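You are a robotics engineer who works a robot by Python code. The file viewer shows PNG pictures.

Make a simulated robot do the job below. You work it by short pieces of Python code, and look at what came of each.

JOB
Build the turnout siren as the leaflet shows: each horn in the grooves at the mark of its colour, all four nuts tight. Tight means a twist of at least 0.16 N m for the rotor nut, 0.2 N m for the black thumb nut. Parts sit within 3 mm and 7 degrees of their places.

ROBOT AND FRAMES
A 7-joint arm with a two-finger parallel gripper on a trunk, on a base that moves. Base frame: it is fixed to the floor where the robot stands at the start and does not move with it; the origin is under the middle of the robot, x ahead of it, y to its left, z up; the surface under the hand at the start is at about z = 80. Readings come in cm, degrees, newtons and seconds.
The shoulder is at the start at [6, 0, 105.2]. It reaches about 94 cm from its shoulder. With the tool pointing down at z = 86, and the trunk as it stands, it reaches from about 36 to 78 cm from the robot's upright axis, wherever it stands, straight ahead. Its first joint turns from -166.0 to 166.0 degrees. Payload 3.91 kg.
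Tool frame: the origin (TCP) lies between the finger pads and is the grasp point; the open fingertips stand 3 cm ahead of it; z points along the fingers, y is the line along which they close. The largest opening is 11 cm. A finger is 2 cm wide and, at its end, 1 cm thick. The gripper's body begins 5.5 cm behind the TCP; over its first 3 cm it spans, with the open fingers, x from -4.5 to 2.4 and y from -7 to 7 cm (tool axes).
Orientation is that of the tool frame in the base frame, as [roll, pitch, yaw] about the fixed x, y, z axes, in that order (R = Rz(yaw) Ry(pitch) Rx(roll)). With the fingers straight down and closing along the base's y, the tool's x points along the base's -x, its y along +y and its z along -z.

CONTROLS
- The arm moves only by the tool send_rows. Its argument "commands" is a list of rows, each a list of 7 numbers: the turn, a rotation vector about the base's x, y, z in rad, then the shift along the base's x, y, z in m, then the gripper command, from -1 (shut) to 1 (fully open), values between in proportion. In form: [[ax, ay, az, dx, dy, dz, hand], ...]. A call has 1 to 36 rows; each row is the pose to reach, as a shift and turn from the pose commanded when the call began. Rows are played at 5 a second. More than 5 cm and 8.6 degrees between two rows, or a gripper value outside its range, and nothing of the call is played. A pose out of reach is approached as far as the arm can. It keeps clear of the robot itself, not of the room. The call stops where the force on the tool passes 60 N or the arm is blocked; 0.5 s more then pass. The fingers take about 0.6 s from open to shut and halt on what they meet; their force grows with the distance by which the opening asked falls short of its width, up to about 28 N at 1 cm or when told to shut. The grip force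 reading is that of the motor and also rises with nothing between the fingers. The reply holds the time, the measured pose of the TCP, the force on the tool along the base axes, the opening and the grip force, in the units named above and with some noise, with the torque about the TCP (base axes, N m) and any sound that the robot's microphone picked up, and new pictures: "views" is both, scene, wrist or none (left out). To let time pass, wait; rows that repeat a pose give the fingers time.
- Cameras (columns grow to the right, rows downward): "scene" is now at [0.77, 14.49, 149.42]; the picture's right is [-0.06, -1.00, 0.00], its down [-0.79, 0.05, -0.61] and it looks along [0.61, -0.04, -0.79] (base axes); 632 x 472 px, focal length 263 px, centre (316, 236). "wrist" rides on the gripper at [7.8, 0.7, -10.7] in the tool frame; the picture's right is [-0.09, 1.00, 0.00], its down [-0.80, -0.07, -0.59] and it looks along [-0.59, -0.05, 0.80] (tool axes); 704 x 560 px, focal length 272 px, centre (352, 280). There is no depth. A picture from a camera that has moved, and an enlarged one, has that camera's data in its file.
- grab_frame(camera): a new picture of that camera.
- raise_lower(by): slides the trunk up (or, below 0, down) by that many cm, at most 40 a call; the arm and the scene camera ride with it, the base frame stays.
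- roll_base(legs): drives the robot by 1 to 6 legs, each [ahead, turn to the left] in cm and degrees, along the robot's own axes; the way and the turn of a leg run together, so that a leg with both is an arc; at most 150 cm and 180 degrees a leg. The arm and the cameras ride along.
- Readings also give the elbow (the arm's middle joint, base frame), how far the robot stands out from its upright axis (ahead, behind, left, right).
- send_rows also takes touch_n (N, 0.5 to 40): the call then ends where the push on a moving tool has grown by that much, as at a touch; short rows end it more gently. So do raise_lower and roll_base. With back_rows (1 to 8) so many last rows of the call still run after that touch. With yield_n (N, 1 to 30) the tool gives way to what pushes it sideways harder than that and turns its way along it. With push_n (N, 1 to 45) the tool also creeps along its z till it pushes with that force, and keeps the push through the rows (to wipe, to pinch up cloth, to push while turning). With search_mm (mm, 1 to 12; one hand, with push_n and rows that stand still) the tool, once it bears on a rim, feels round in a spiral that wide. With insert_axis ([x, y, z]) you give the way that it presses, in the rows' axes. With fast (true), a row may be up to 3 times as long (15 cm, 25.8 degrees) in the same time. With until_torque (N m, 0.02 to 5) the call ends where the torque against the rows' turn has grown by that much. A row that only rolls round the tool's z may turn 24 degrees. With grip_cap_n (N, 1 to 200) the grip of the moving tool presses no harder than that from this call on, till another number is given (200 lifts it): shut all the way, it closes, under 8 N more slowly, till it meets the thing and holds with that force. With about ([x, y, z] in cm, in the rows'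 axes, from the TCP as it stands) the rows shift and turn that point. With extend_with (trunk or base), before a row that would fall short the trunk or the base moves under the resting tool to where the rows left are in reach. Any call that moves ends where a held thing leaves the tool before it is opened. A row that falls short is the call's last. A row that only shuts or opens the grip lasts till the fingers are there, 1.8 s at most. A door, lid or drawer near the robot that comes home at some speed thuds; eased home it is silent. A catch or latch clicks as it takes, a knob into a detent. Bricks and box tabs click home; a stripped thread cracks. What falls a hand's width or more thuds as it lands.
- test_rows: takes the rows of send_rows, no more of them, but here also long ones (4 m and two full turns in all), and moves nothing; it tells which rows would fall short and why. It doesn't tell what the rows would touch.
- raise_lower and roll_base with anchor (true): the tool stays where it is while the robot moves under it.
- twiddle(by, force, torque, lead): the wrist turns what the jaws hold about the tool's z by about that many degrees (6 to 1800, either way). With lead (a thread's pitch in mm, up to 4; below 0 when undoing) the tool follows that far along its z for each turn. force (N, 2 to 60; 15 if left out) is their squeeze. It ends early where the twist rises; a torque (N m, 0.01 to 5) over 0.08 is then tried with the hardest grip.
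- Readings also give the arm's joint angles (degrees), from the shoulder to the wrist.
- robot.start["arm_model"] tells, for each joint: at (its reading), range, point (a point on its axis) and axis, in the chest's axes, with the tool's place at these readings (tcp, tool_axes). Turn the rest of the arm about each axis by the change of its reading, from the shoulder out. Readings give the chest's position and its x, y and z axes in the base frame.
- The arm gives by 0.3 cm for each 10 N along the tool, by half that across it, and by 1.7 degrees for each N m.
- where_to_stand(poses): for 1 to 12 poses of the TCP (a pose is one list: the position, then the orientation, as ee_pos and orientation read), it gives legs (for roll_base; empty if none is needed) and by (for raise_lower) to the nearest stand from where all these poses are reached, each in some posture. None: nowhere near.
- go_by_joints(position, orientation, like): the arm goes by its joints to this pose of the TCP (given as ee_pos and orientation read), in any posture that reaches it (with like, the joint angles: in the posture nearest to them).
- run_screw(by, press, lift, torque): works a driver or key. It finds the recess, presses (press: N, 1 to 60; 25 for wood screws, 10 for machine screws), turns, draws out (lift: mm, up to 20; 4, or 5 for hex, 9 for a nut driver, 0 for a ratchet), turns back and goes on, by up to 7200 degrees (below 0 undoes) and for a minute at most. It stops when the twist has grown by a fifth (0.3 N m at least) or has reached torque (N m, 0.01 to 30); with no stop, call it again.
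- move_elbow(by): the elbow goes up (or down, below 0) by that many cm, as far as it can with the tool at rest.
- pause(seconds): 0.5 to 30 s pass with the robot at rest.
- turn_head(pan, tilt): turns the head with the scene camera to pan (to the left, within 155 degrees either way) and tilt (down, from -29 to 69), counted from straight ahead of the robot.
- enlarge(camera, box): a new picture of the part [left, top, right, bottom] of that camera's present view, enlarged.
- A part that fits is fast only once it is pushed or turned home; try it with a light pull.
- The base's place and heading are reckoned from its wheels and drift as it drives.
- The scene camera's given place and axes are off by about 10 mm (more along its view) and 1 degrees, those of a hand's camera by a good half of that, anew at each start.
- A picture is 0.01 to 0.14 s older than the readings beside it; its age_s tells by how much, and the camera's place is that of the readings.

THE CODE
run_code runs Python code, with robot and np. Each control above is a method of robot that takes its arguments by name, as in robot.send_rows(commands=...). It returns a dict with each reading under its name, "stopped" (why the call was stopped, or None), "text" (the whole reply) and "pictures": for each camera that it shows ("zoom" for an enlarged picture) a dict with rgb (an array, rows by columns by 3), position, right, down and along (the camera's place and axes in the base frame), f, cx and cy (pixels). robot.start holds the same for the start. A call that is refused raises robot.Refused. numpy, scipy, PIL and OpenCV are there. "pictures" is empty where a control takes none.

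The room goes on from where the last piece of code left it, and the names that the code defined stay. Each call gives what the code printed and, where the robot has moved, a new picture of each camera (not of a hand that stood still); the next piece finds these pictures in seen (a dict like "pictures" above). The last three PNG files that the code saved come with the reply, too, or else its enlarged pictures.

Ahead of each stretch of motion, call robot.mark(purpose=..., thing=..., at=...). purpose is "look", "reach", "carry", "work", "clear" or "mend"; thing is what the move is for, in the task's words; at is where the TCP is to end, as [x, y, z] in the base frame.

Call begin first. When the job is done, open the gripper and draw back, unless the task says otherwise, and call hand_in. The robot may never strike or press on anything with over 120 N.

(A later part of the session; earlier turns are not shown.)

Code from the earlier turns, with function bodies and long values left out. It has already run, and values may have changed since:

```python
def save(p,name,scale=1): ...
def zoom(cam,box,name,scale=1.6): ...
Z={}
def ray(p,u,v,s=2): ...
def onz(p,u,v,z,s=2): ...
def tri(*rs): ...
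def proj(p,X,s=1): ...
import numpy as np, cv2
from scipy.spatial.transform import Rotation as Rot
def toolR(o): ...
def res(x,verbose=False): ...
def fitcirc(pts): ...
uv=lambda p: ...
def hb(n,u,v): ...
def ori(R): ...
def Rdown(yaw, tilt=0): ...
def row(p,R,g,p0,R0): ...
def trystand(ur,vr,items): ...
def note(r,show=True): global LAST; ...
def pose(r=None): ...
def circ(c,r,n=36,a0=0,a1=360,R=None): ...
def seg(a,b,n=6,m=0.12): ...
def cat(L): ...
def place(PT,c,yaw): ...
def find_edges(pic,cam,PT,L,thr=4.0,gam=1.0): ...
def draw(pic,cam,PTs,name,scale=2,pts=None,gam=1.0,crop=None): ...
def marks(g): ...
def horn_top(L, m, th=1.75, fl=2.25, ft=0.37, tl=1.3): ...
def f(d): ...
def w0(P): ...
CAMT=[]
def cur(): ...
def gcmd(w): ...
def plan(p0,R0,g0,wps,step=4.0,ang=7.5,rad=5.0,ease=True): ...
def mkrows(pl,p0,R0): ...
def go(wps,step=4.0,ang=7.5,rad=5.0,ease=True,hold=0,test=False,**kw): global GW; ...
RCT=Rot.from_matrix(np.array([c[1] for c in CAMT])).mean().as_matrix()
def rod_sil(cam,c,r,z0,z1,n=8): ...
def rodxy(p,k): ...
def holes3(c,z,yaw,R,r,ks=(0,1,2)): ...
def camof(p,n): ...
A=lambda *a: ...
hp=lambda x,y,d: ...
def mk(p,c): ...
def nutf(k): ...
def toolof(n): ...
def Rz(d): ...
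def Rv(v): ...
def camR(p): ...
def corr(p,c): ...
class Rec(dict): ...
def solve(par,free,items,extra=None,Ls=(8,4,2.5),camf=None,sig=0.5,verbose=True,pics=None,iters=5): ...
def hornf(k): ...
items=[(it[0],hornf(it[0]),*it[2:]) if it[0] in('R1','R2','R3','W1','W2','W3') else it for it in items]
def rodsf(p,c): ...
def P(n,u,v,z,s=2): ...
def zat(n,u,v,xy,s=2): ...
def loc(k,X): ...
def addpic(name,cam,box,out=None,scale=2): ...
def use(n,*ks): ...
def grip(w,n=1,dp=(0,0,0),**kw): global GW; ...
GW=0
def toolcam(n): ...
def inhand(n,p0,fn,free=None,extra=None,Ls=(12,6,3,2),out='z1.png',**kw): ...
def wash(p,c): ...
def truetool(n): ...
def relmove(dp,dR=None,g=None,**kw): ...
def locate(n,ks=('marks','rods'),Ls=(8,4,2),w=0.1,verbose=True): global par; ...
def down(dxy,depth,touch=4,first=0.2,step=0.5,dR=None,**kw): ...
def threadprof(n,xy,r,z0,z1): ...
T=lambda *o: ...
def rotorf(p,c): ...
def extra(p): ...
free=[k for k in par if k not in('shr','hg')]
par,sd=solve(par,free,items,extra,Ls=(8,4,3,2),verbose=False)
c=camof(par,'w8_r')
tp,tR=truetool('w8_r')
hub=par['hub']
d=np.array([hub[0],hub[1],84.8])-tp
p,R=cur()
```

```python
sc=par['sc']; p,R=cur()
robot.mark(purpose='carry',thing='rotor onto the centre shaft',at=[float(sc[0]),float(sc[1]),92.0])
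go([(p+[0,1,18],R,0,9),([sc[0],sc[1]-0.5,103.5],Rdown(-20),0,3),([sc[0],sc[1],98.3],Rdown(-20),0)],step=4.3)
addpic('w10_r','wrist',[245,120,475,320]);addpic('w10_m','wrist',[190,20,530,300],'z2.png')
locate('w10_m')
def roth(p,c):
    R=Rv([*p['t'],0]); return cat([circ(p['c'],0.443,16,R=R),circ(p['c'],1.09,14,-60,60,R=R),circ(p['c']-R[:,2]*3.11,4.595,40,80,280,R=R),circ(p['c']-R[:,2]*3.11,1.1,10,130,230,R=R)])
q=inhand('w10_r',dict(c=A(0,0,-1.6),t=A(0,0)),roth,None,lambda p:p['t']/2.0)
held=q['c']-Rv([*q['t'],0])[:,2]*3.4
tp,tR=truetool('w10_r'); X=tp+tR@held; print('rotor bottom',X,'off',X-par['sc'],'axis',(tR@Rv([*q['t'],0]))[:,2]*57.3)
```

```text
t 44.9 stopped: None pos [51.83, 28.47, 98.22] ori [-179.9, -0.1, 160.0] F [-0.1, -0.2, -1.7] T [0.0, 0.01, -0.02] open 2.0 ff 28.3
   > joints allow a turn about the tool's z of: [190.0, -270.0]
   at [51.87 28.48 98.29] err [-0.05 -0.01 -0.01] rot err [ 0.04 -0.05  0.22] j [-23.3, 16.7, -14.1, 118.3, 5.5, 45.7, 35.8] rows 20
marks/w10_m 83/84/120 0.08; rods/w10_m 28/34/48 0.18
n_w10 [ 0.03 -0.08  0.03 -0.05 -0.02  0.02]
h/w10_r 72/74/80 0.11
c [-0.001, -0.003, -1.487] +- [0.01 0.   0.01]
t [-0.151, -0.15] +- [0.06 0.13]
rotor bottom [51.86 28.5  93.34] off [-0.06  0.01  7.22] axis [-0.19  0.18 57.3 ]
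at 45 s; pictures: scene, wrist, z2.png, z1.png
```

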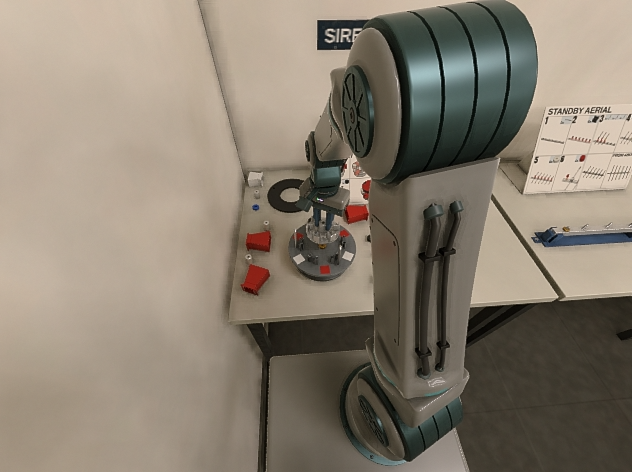

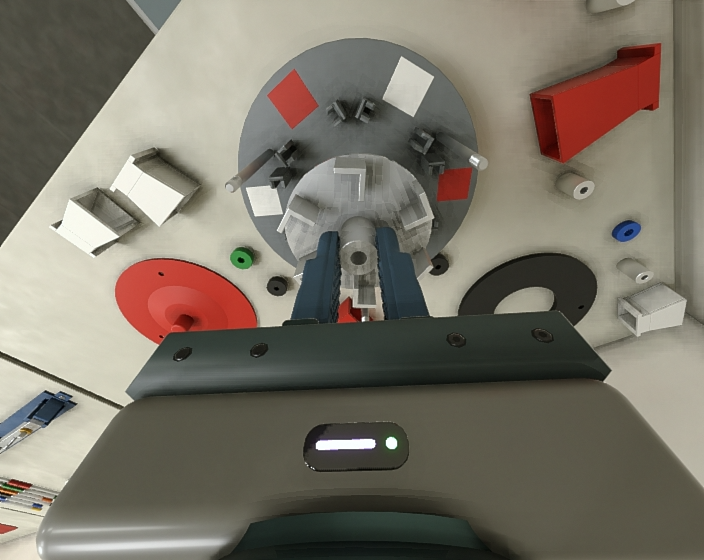

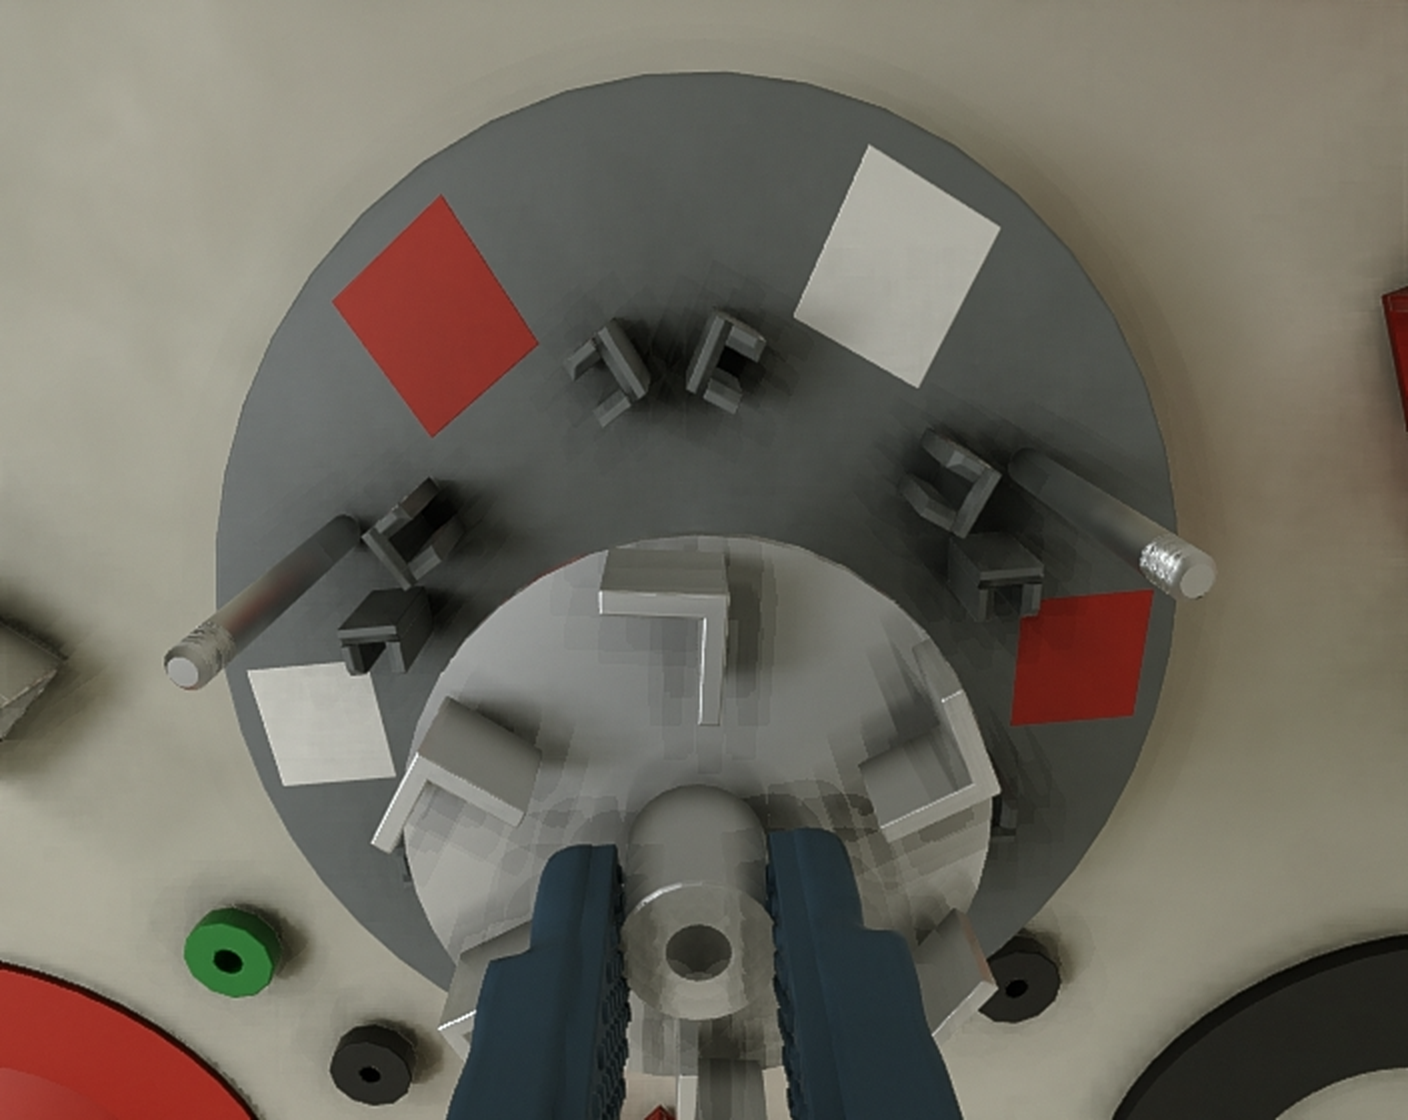

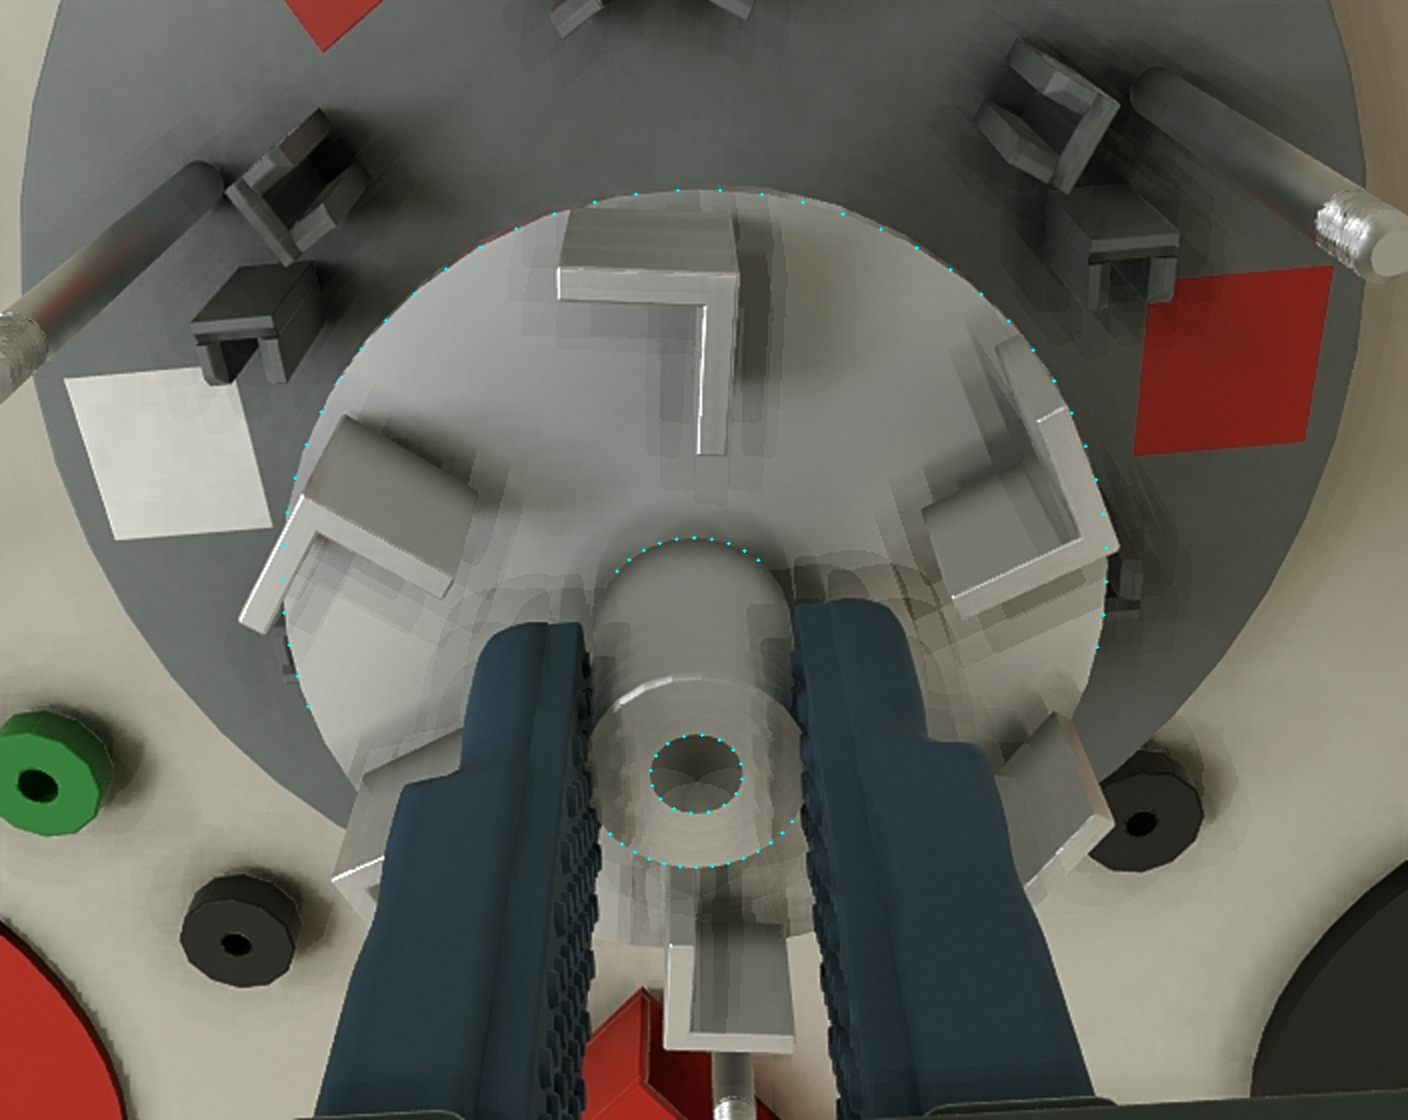

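```python
down([0.0,0.0],6.65,touch=9,first=0.4)
addpic('w11_r','wrist',[245,120,475,320],'z1.png',1.5);addpic('w11_m','wrist',[150,0,570,320]); locate('w11_m')
tp,tR=truetool('w11_r'); X=tp+tR@held; print('rotor bottom',X,'off',X-par['sc'])
```

```text
t 46.5 stopped: stopped in row 6: the force on the tool changed by as much as was asked; the commanded pose now lies on the row's line, as far along as the tool got pos [51.99, 28.58, 96.88] ori [-180.0, -0.1, 160.0] F [1.3, -1.4, 0.4] T [0.01, 0.01, -0.02] open 2.0 ff 27.7
   > joints allow a turn about the tool's z of: [190.0, -270.0]
   > stopped in row 6: the force on the tool changed by as much as was asked; the commanded pose now lies on the row's line, as far along as the tool got
   at [51.87 28.65 96.85] moved [-0.    0.18 -1.44]
marks/w11_m 82/84/120 0.07; rods/w11_m 31/36/48 0.18
n_w11 [ 0.05  0.02  0.07 -0.02  0.06 -0.08]
rotor bottom [51.97 28.67 91.92] off [0.05 0.18 5.8 ]
at 46 s; pictures: scene, wrist, z1.png
```

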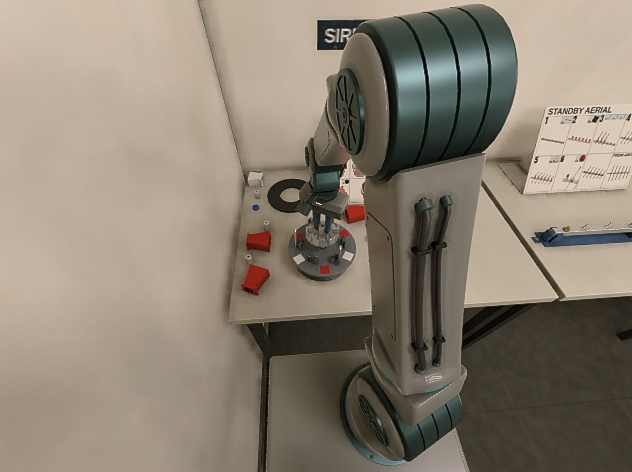

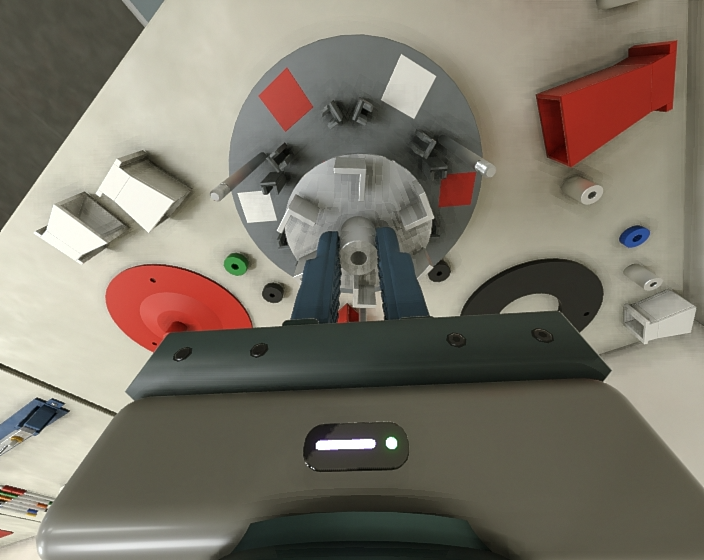

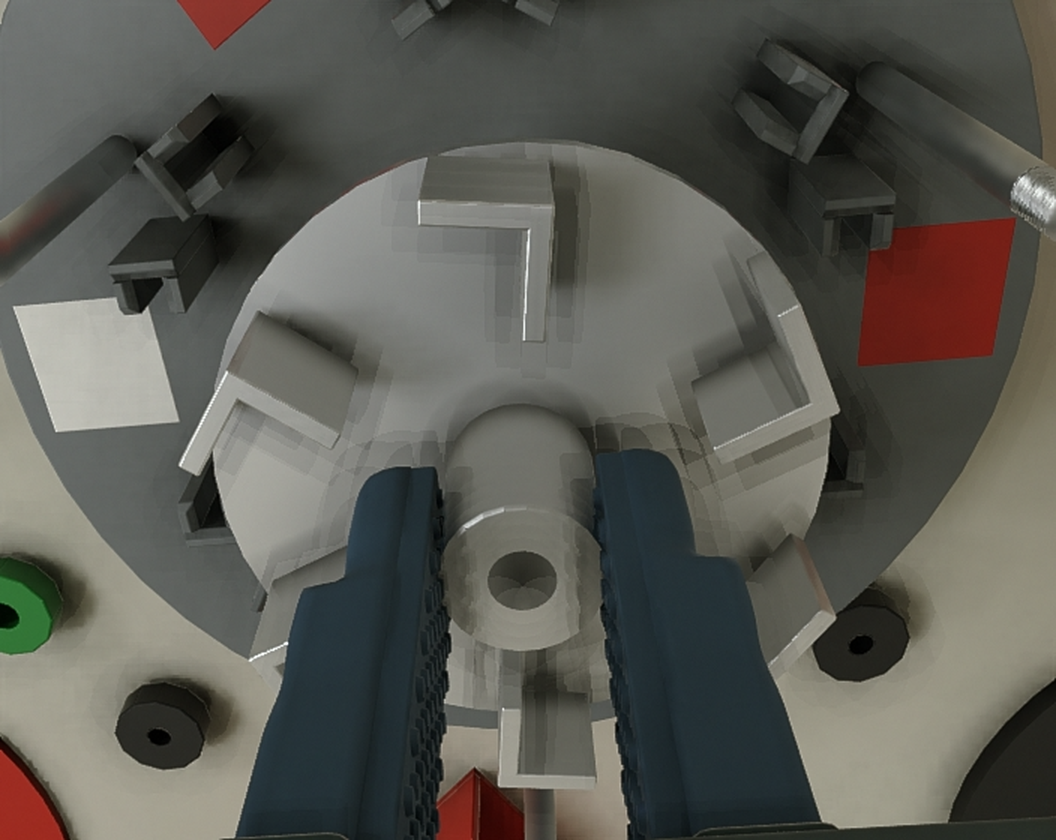

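```python
def slide(dxy,depth,touch=9,pre=2,step=0.5,lift=0.0,dR=None,**kw):
    rv=[0,0,0] if dR is None else [float(v) for v in Rot.from_matrix(dR).as_rotvec()]
    zs=[-lift]*pre+[0.15,0.4]
    while zs[-1]<depth-1e-6: zs.append(min(depth,zs[-1]+step))
    rows=[[*rv,float(dxy[0])/100,float(dxy[1])/100,-float(z)/100,gcmd(GW)] for z in zs]
    p0=cur()[0]; r=robot.send_rows(commands=rows,touch_n=touch,**kw); note(r); p=cur()[0]; print('   at',p,'moved',p-p0); return r
slide([-0.05,-0.18],5.25,pre=1,lift=0.03)
addpic('w12_r','wrist',[245,120,475,320],'z1.png',1.5);addpic('w12_m','wrist',[150,0,570,320]); locate('w12_m')
tp,tR=truetool('w12_r'); X=tp+tR@held; print('rotor bottom',X,'off',X-par['sc'])
```

```text
t 48.5 stopped: stopped in row 8: the force on the tool changed by as much as was asked; the commanded pose now lies on the row's line, as far along as the tool got pos [51.97, 28.58, 95.2] ori [179.9, 0.4, 160.2] F [1.5, 0.5, -1.2] T [0.0, -0.07, 0.03] open 2.0 ff 27.5
   > joints allow a turn about the tool's z of: [190.0, -270.0]
   > stopped in row 8: the force on the tool changed by as much as was asked; the commanded pose now lies on the row's line, as far along as the tool got
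   at [51.92 28.57 95.24] moved [ 0.05 -0.08 -1.62]
marks/w12_m 85/85/120 0.08; rods/w12_m 35/37/48 0.07
n_w12 [-0.12 -0.1   0.05 -0.02  0.03  0.06]
rotor bottom [51.88 28.48 90.25] off [-0.04 -0.01  4.13]
at 48 s; pictures: scene, wrist, z1.png
```

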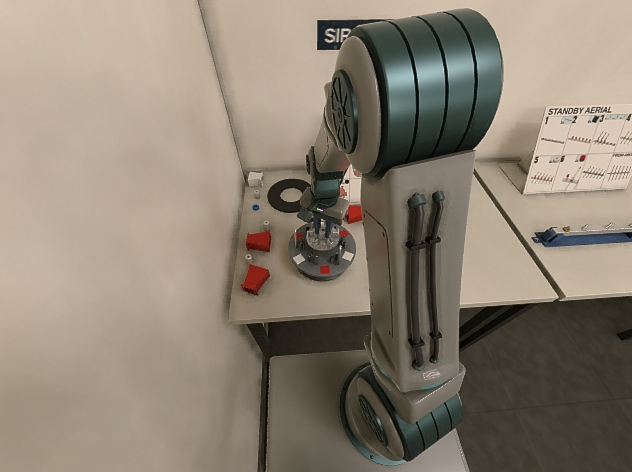

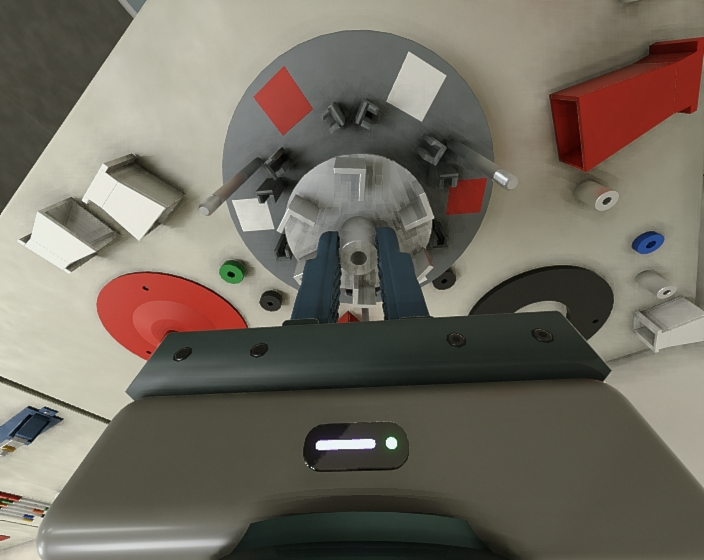

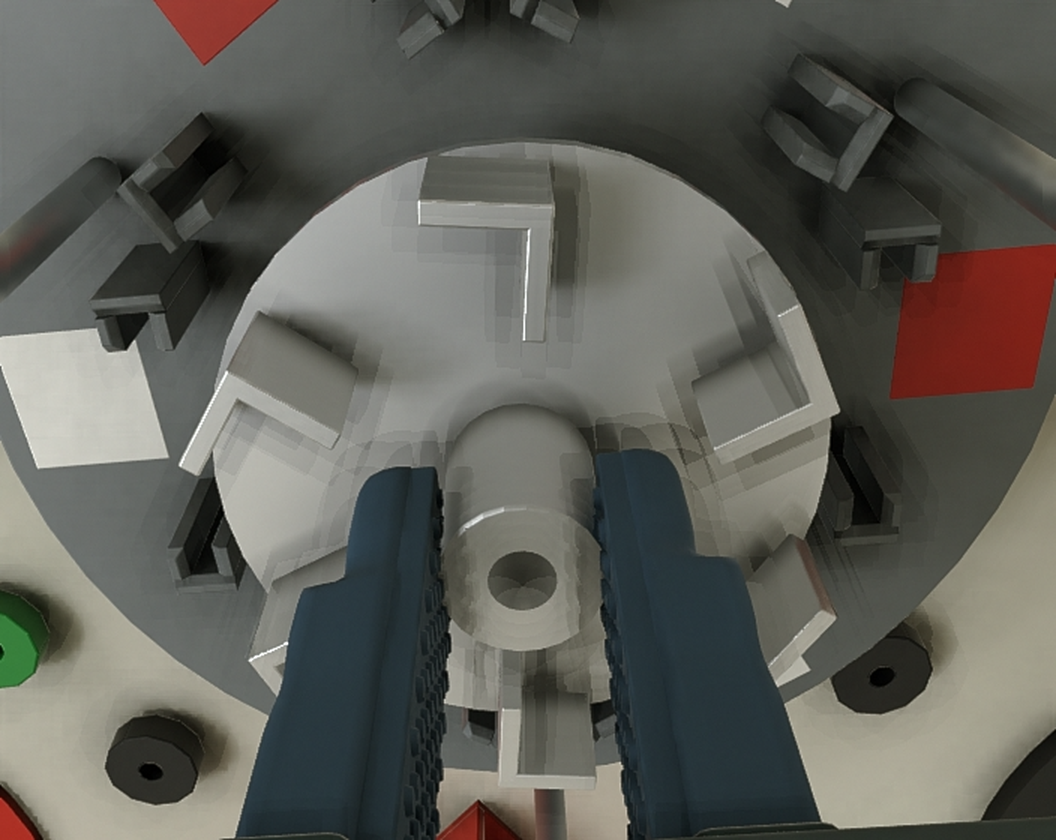

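```python
slide([0.05,0.01],3.6,pre=1,lift=0.03)
addpic('w13_r','wrist',[245,120,475,320],'z1.png',1.5);addpic('w13_m','wrist',[150,0,570,320]); locate('w13_m')
tp,tR=truetool('w13_r'); X=tp+tR@held; print('rotor bottom',X,'off',X-par['sc'])
```

```text
t 51.3 stopped: stopped in row 10: the force on the tool changed by as much as was asked; the commanded pose now lies on the row's line, as far along as the tool got pos [51.9, 28.54, 91.78] ori [-179.8, 0.3, 160.2] F [-0.1, 0.7, 1.9] T [0.0, 0.02, -0.01] open 2.0 ff 28.4
   > joints allow a turn about the tool's z of: [190.0, -270.0]
   > stopped in row 10: the force on the tool changed by as much as was asked; the commanded pose now lies on the row's line, as far along as the tool got
   at [51.94 28.44 91.95] moved [ 0.02 -0.13 -3.29]
marks/w13_m 88/92/120 0.09; rods/w13_m 27/30/48 0.08
n_w13 [ 0.11 -0.12  0.09 -0.04 -0.05  0.02]
rotor bottom [51.98 28.51 86.92] off [0.05 0.02 0.8 ]
at 51 s; pictures: scene, wrist, z1.png
```

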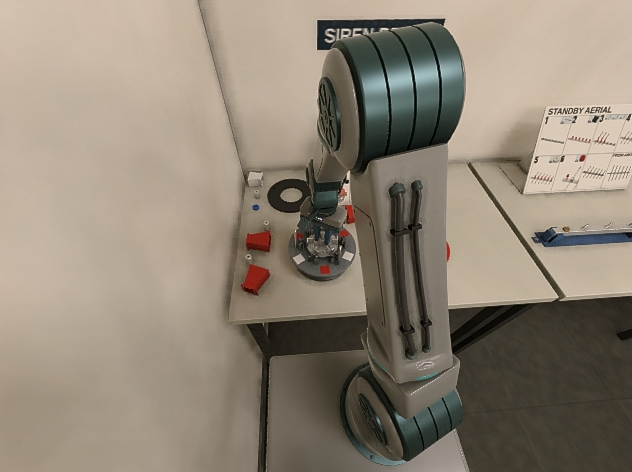

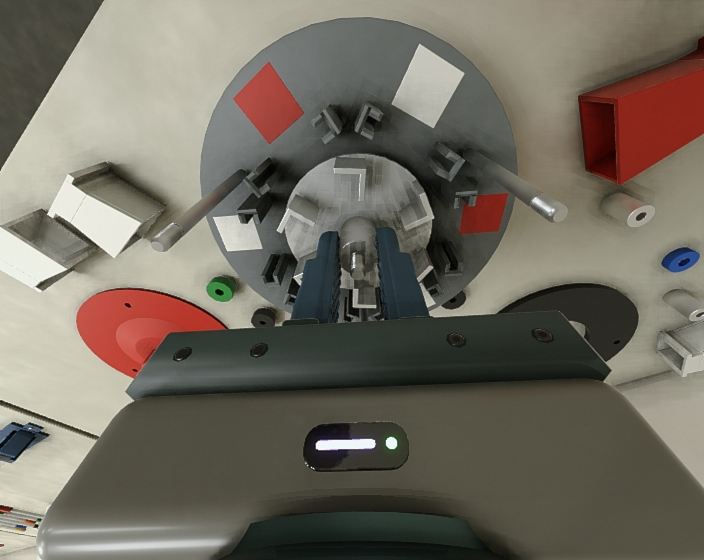

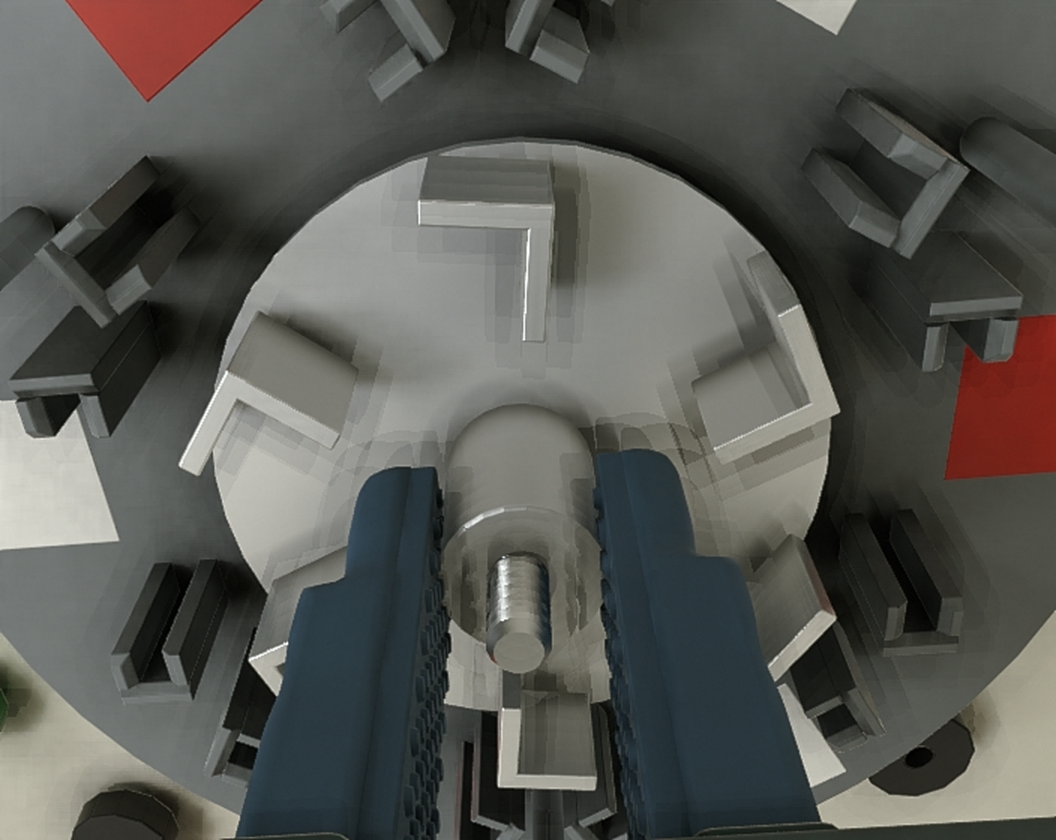

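```python
ZT=79.9
o1,d1=ray(camof(par,'s_cor'),690,850);o2,d2=ray(camof(par,'w_cor'),1405,497);o3,d3=ray(camof(par,'s1_left'),150,140)
Aa=[];bb=[]
for o,d in((o1,d1),(o2,d2),(o3,d3)):
    n_=np.array([-d[1],d[0]])/np.hypot(d[0],d[1]);Aa.append(n_);bb.append(n_@o[:2])
c=np.linalg.lstsq(np.array(Aa),np.array(bb),rcond=None)[0]; print('corner',c,uv([*c,0]))
print('left edge',uv(P('s1_left',192,90,ZT)),uv(P('s1_left',82,930,ZT)),uv(P('s_floor',88,417,ZT)),'front',uv(P('s_floor',976,219,ZT)),uv(P('s2_rotor',20,925,ZT)))
par['blue']=P('s1_left',297,524,80.7); par['spz']=A(82.7); par['spr']=A(0.35,0.85)
par['sp1']=P('s1_left',307,335,82.7)[:2];par['sp2']=P('s1_left',430,726,82.7)[:2];par['sp3']=P('s_left2',382,481,82.7)[:2]
par['ring']=A(*((P('s1_left',445,385,80.6)+P('s1_left',1045,365,80.6))/2)[:2],80.6,40); par['ringg']=A(9.0,4.2,0.35,7.6)
h1=P('s1_left',527,290,80.6);h2=P('s1_left',958,270,80.6);print(h1,h2)
m=(h1+h2)/2; e=(h1-h2)/np.linalg.norm(h1-h2); cc=m-np.array([e[1],-e[0],0])*3.8; par['ring'][:2]=cc[:2]; par['ring'][3]=np.degrees(np.arctan2(*(h1-cc)[1::-1])); print(par['ring'])
def az(p,c): d=p[:2]-c['position'][:2]; return np.degrees(np.arctan2(d[1],d[0]))
def spf(k): return lambda p,c:cat([circ((*p[k],p['spz'][0]),p['spr'][0],12),circ((*p[k],p['spz'][0]),p['spr'][1],16)])
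def ringf(p,c):
    a=az(p['ring'],c); g=p['ringg']
    return cat([circ(p['ring'][:3],g[0],30,a-75,a+75),circ(p['ring'][:3],g[1],20,a+105,a+255),holes3(p['ring'],p['ring'][2],p['ring'][3],g[3],g[2],ks=(0,2))])
new=[('blue',lambda p,c:cat([circ(p['blue'],0.44,14),circ(p['blue'],1.1,12,az(p['blue'],c)-70,az(p['blue'],c)+70)]),['s_left','s1_left','w4_r']),
 ('sp1',spf('sp1'),['s_left','s1_left','w4_r']),('sp2',spf('sp2'),['s_left','s1_left','s1_left2','w4_r']),('sp3',spf('sp3'),['s_left2','s1_left2']),
 ('ring',ringf,['s_left','s1_left','w_ring','w4_r'],dict(gam=0.6))]
items+=new
fr=['blue','spz','spr','sp1','sp2','sp3','ring','ringg']
par,sd=solve(par,fr,new,None,Ls=(8,5,3,2))
for k in fr: print(k,np.round(par[k],3).tolist(), uv([*par[k][:2],0])[:2] if len(par[k])>1 else '')
for k in ('R1','R2','R3','W1','W2','W3'): print(k,par[k],uv([*par[k][:2],0])[:2])
c=camof(par,'s1_left'); draw(Z['s1_left'],c,[it[1](par,c) for it in new],'z1.png',2)
addpic('s13_h','scene',[270,130,380,290],'z2.png')
```

```text
corner [90.93 64.76] [100.79  47.98   0.  ]
left edge [100.   46.   79.9] [65.33 45.82 79.9 ] [37.79 45.44 79.9 ] front [ 37.91 -28.02  79.9 ] [ 38.14 -19.4   79.9 ]
[81.38 49.63 80.6 ] [83.72 36.65 80.6 ]
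[78.81 42.47 80.6  70.29]
blue/s_left 25/26/26 0.51; blue/s1_left 24/26/26 0.45; blue/w4_r 25/26/26 0.34; sp1/s_left 28/28/28 0.17; sp1/s1_left 28/28/28 0.13; sp1/w4_r 28/28/28 0.29; sp2/s_left 27/27/28 0.14; sp2/s1_left 28/28/28 0.13; sp2/s1_left2 28/28/28 0.11; sp2/w4_r 28/28/28 0.19; sp3/s_left2 28/28/28 0.14; sp3/s1_left2 28/28/28 0.07; ring/s_left 78/78/78 0.08; ring/s1_left 78/78/78 0.08; ring/w_ring 60/60/78 0.15; ring/w4_r 40/40/78 0.09
blue [70.696, 54.118, 80.769] [79.02 41.02]
spz [82.89] 
spr [0.331, 0.902] [0.48 0.83]
sp1 [76.215, 54.788] [84.57 40.72]
sp2 [61.75, 47.954] [69.14 36.5 ]
sp3 [47.903, 50.313] [55.91 41.23]
ring [78.661, 42.425, 80.685, 70.349] [84.83 28.12]
ringg [8.98, 4.204, 0.339, 7.605] [9.57 2.58]
R1 [ 71.06  14.54 103.58] [72.51  1.98]
R2 [ 54.22  52.43 -83.24] [62.5  42.22]
R3 [ 37.55  47.63 -13.09] [45.25 40.38]
W1 [41.87  9.1  15.83] [42.82  1.69]
W2 [44.83 -2.09 99.81] [43.79 -9.84]
W3 [84.47 54.67 95.15] [92.68 39.17]
at 51 s; pictures: z1.png, z2.png
```

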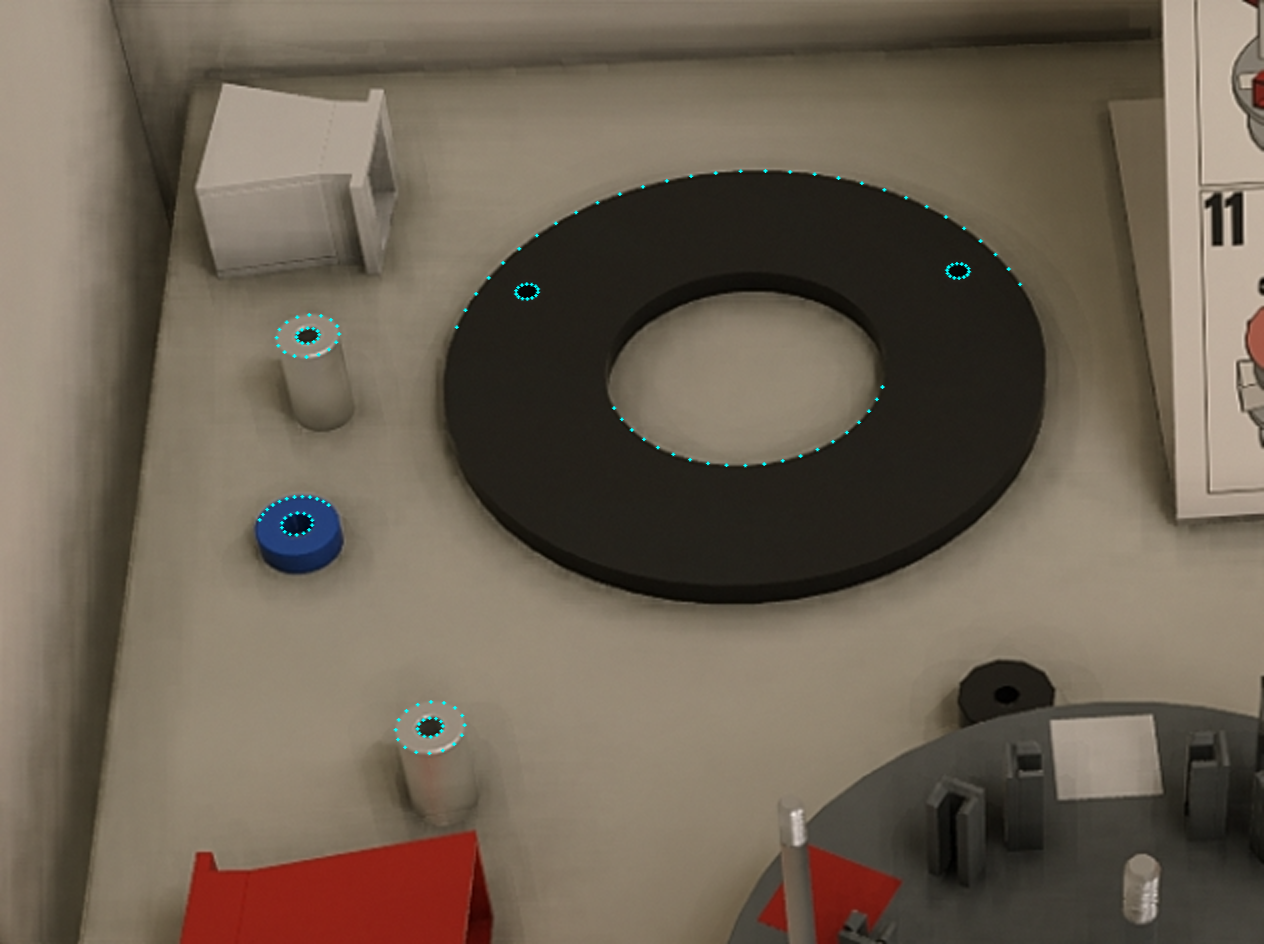

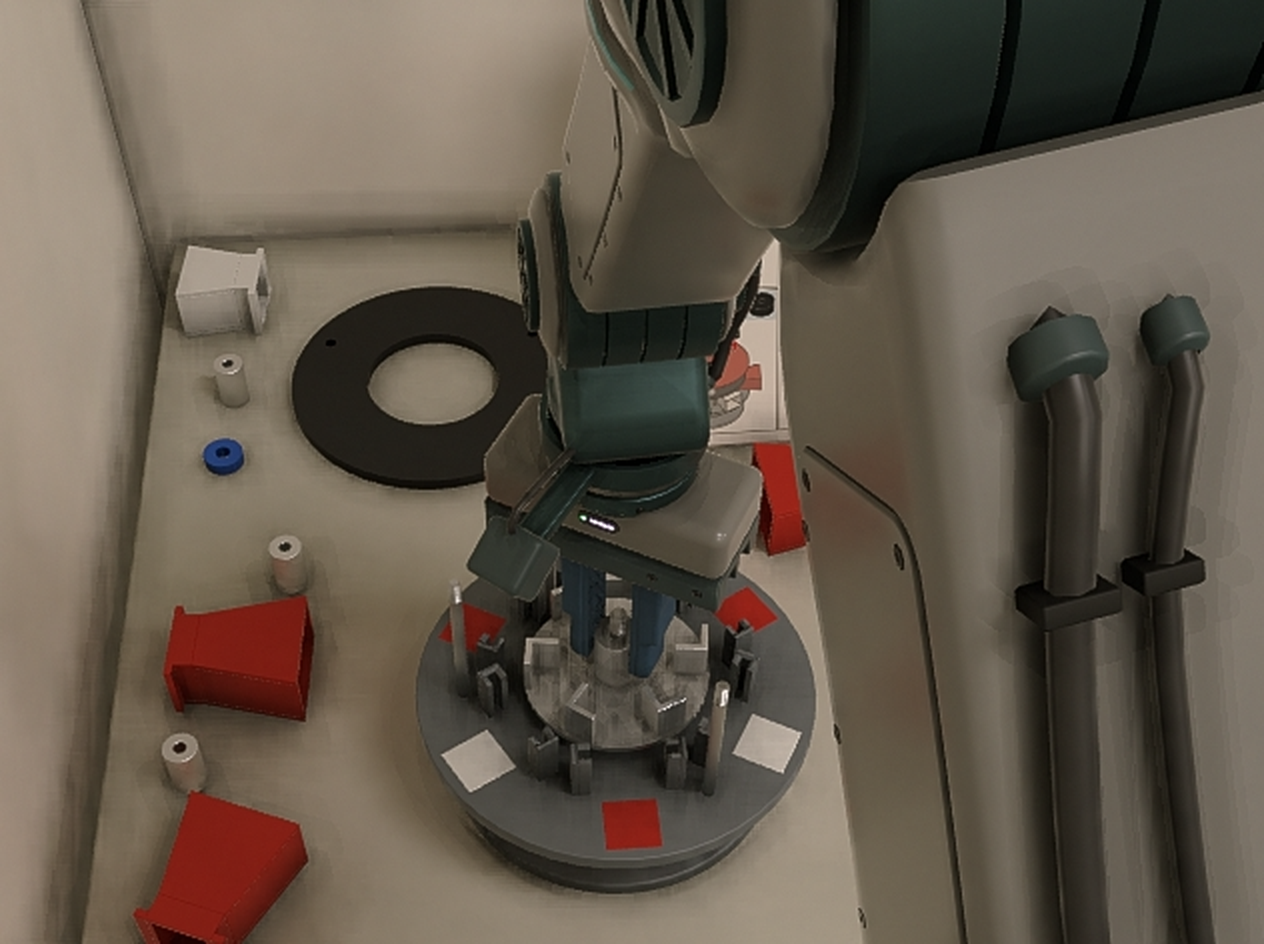

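```python
def tipto(tip,R): return np.array(tip,float)-3*R[:,2]
b=par['blue']; p,R=cur(); Rb=Rdown(100,7)
robot.mark(purpose='clear',thing='rotor',at=[float(p[0]),float(p[1]),100.5])
grip(3.1)
robot.mark(purpose='reach',thing='blue washer',at=[float(v) for v in tipto([b[0],b[1],80.2],Rb)])
go([(p+[0,0,5],R,3.1,0),(p+[0.5,0.5,10],Rdown(-5),3.3,2.5),([65,44,100],Rdown(88,6),3.6,5),(tipto([b[0],b[1],86],Rb),Rb,3.8)],step=4.3,ang=8.3)
addpic('w14_b','wrist',[270,130,450,300],'z1.png'); addpic('s14_h','scene',[215,130,335,230],'z2.png')
```

```text
t 51.8 stopped: None pos [51.9, 28.55, 91.77] ori [-179.8, 0.3, 160.2] F [-0.3, 0.4, 0.3] T [0.0, 0.03, 0.03] open 3.11 ff 0.0
   > mean force: [-0.03, 0.24, 0.34]
   > joints allow a turn about the tool's z of: [190.0, -270.0]
t 56.3 stopped: None pos [70.51, 53.87, 88.98] ori [-179.8, 6.7, -80.0] F [1.0, 0.8, -1.0] T [-0.02, 0.01, 0.01] open 3.75 ff 0.1
   > joints allow a turn about the tool's z of: [260.0, -120.0]
   at [70.53 54.03 88.87] err [-0.23  0.27 -0.11] rot err [-0.23 -0.12 -0.05] j [-17.9, 63.9, 13.7, 48.6, -6.9, 65.4, -63.5] rows 20
at 56 s; pictures: scene, wrist, z1.png, z2.png
```

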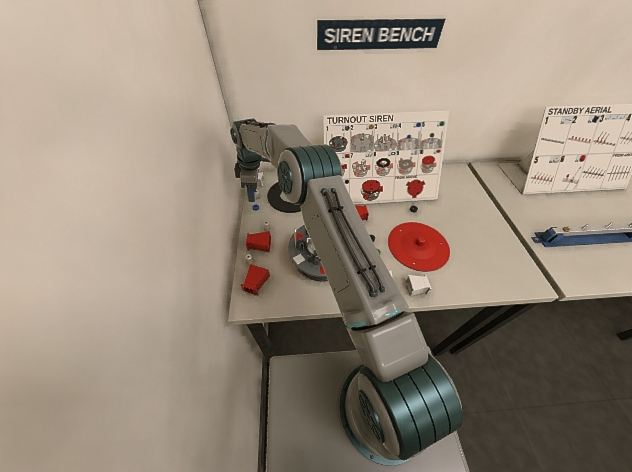

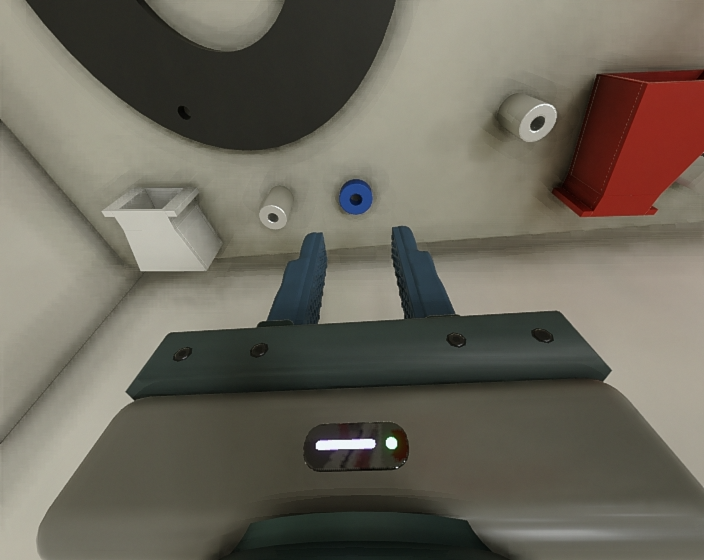

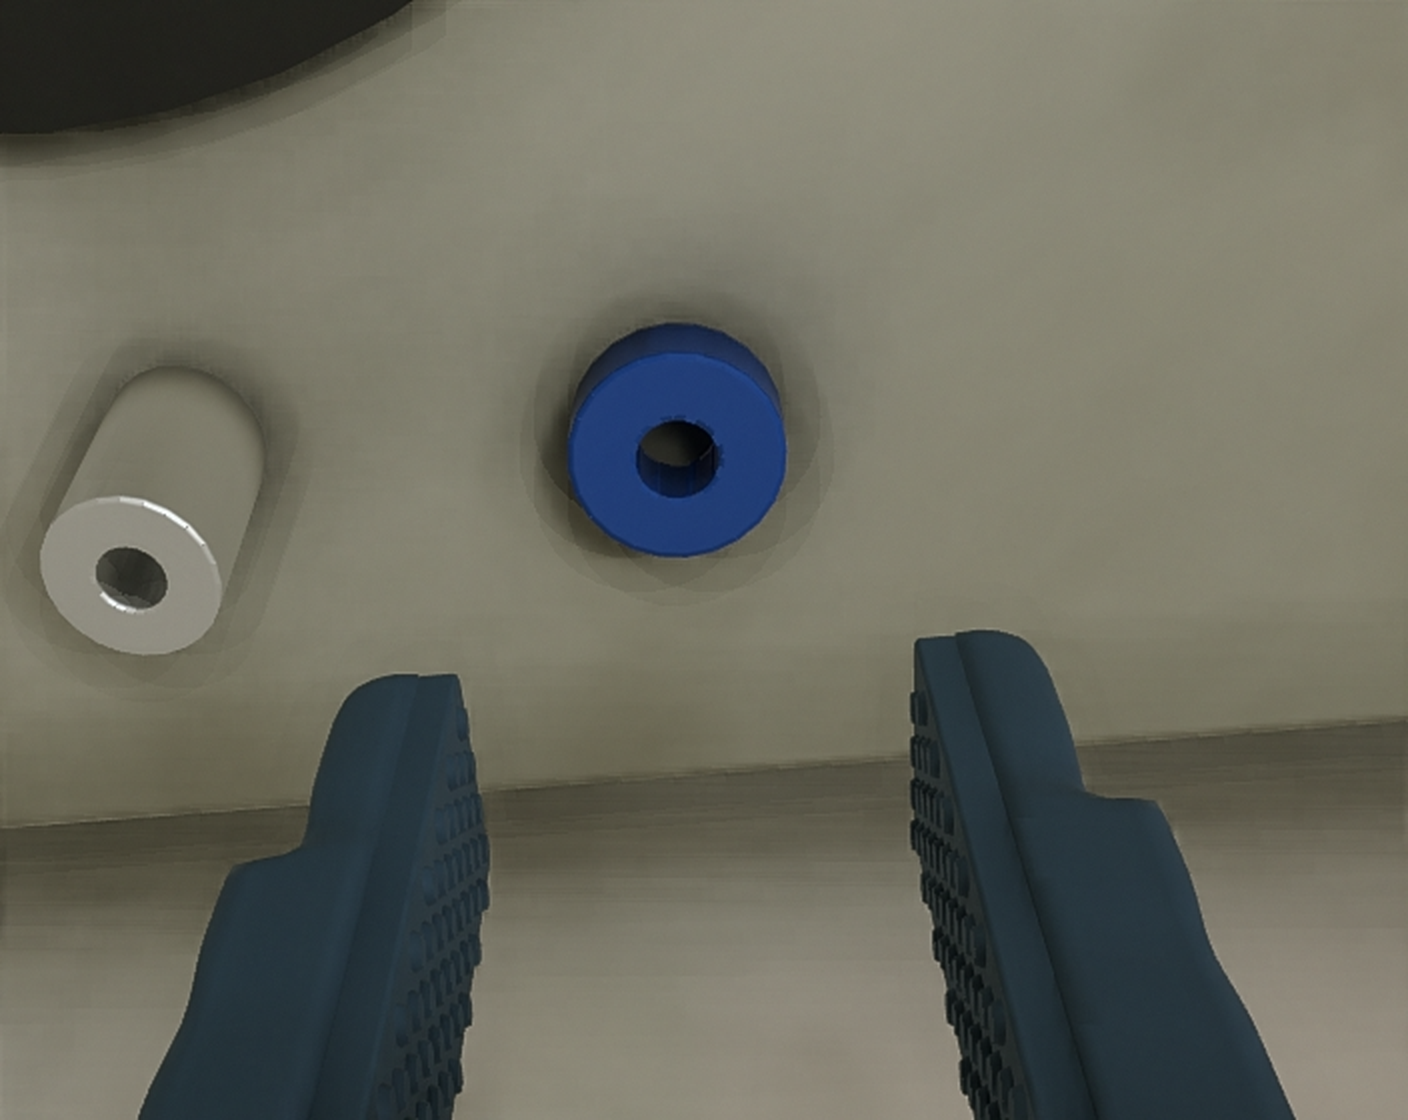

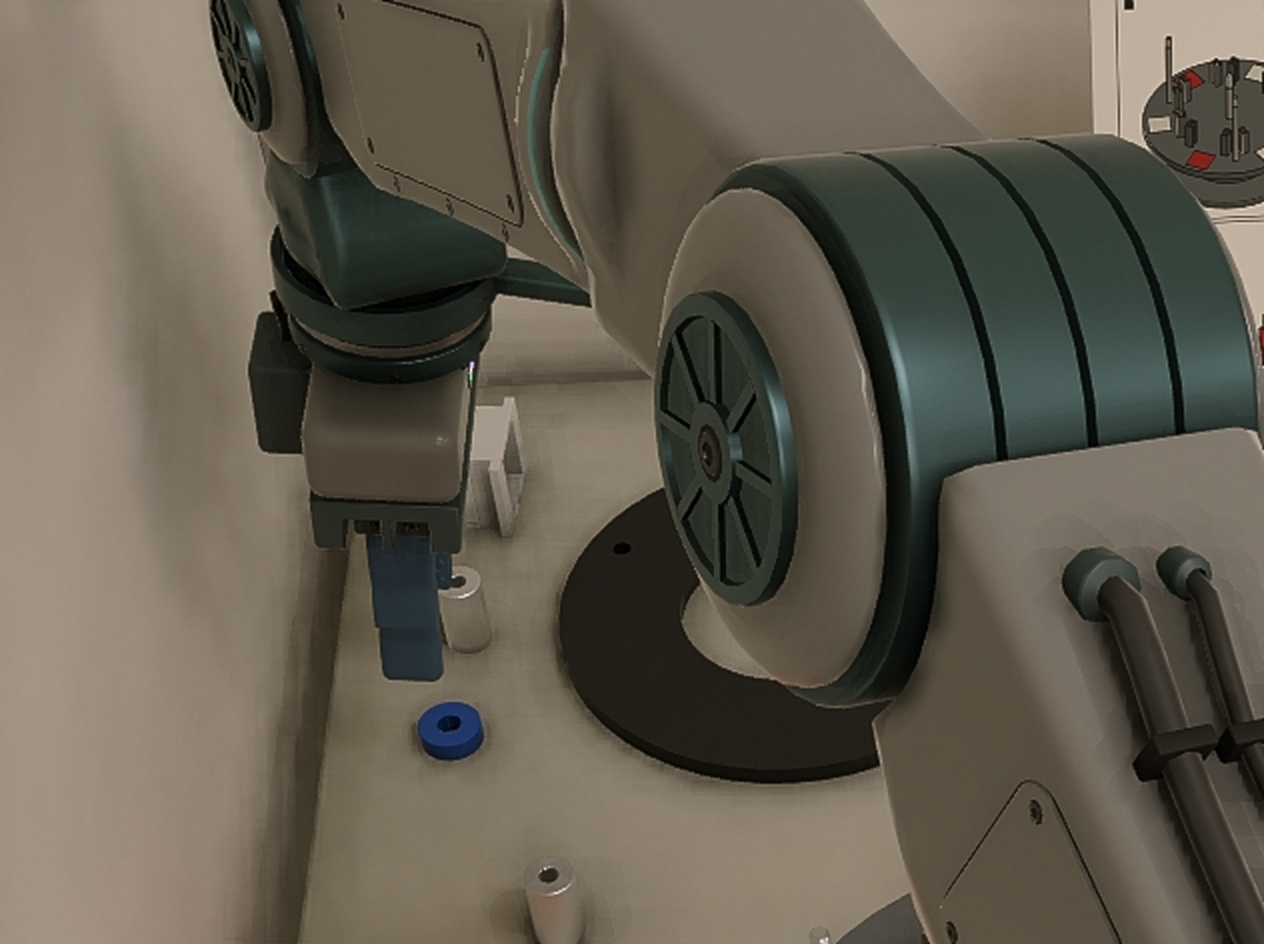

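```python
addpic('w14_l','wrist',[10,0,410,300],'z2.png'); addpic('w14_r','wrist',[470,40,704,260]); addpic('w14_w','wrist',[0,100,260,460],'z3.png')
par['bluer']=A(0.44,1.2,0.8)
def bluef(p,c):
    a=az(p['blue'],c); return cat([circ(p['blue'],p['bluer'][0],14),circ(p['blue'],p['bluer'][1],12,a-70,a+70),circ(p['blue']-[0,0,p['bluer'][2]],p['bluer'][1],12,a+120,a+240)])
items=[(it[0],bluef,it[2]) if it[0]=='blue' else it for it in items]
use('w14_b','blue','sp1');use('w14_l','ring','W3');use('w14_r','sp2','R2');use('w10_m','marks','rods','green','blk2');use('w13_m','marks','rods')
locate(['w14_b','w14_l','w14_r'],ks=('blue','sp1','ring','W3','sp2','R2'),Ls=(14,8,4),verbose=False)
free=[k for k in par if k not in('shr','hg')]
par,sd=solve(par,free,items,extra,Ls=(6,4,3,2),verbose=False)
for k in par:
    if k in('cs','cw','sc','syaw','rod','mk','hz','gold','nz','fg','blue','bluer','spz','ring','n_w14'): print(k,np.round(par[k],3).tolist(),'+-',sd[k])
c=camof(par,'w14_l'); draw(Z['w14_l'],c,[it[1](par,c) for it in items],'z2.png',2)
```

```text
n_w14 [-0.13 -0.06 -0.06 -0.12  0.01 -0.01]
cs [0.858, -0.609, 1.023, 0.287, 0.643, 0.177] +- [0.06 0.05 0.09 0.01 0.03 0.04]
cw [-0.292, 0.259, -0.318, 0.079, -0.271, -0.328] +- [0.01 0.03 0.08 0.03 0.04 0.05]
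sc [51.868, 28.475, 86.212] +- [0.04 0.02 0.08]
syaw [10.311] +- [0.06]
mk [6.797, 9.397, 1.301] +- [0.01 0.01 0.  ]
rod [7.601, -29.969, 0.296] +- [0.01 0.02 0.  ]
hz [83.597] +- [0.08]
gold [72.902, 5.993, 80.772] +- [0.05 0.03 0.08]
nz [81.418] +- [0.08]
fg [0.955, 2.354, 2.523, 4.6, -6.49, 3.002, 0.12] +- [0.01 0.09 0.04 0.07 0.1  0.05 0.02]
blue [70.644, 54.118, 80.789] +- [0.04 0.04 0.08]
spz [82.979] +- [0.08]
ring [78.583, 42.41, 80.78, 70.37] +- [0.04 0.04 0.08 0.07]
n_w14 [-0.058, 0.01, -0.035, -0.011, 0.023, -0.0] +- [0.05 0.04 0.04 0.05 0.04 0.03]
bluer [0.449, 1.187, 0.791] +- [0.   0.   0.01]
at 56 s; pictures: z3.png, z2.png
```

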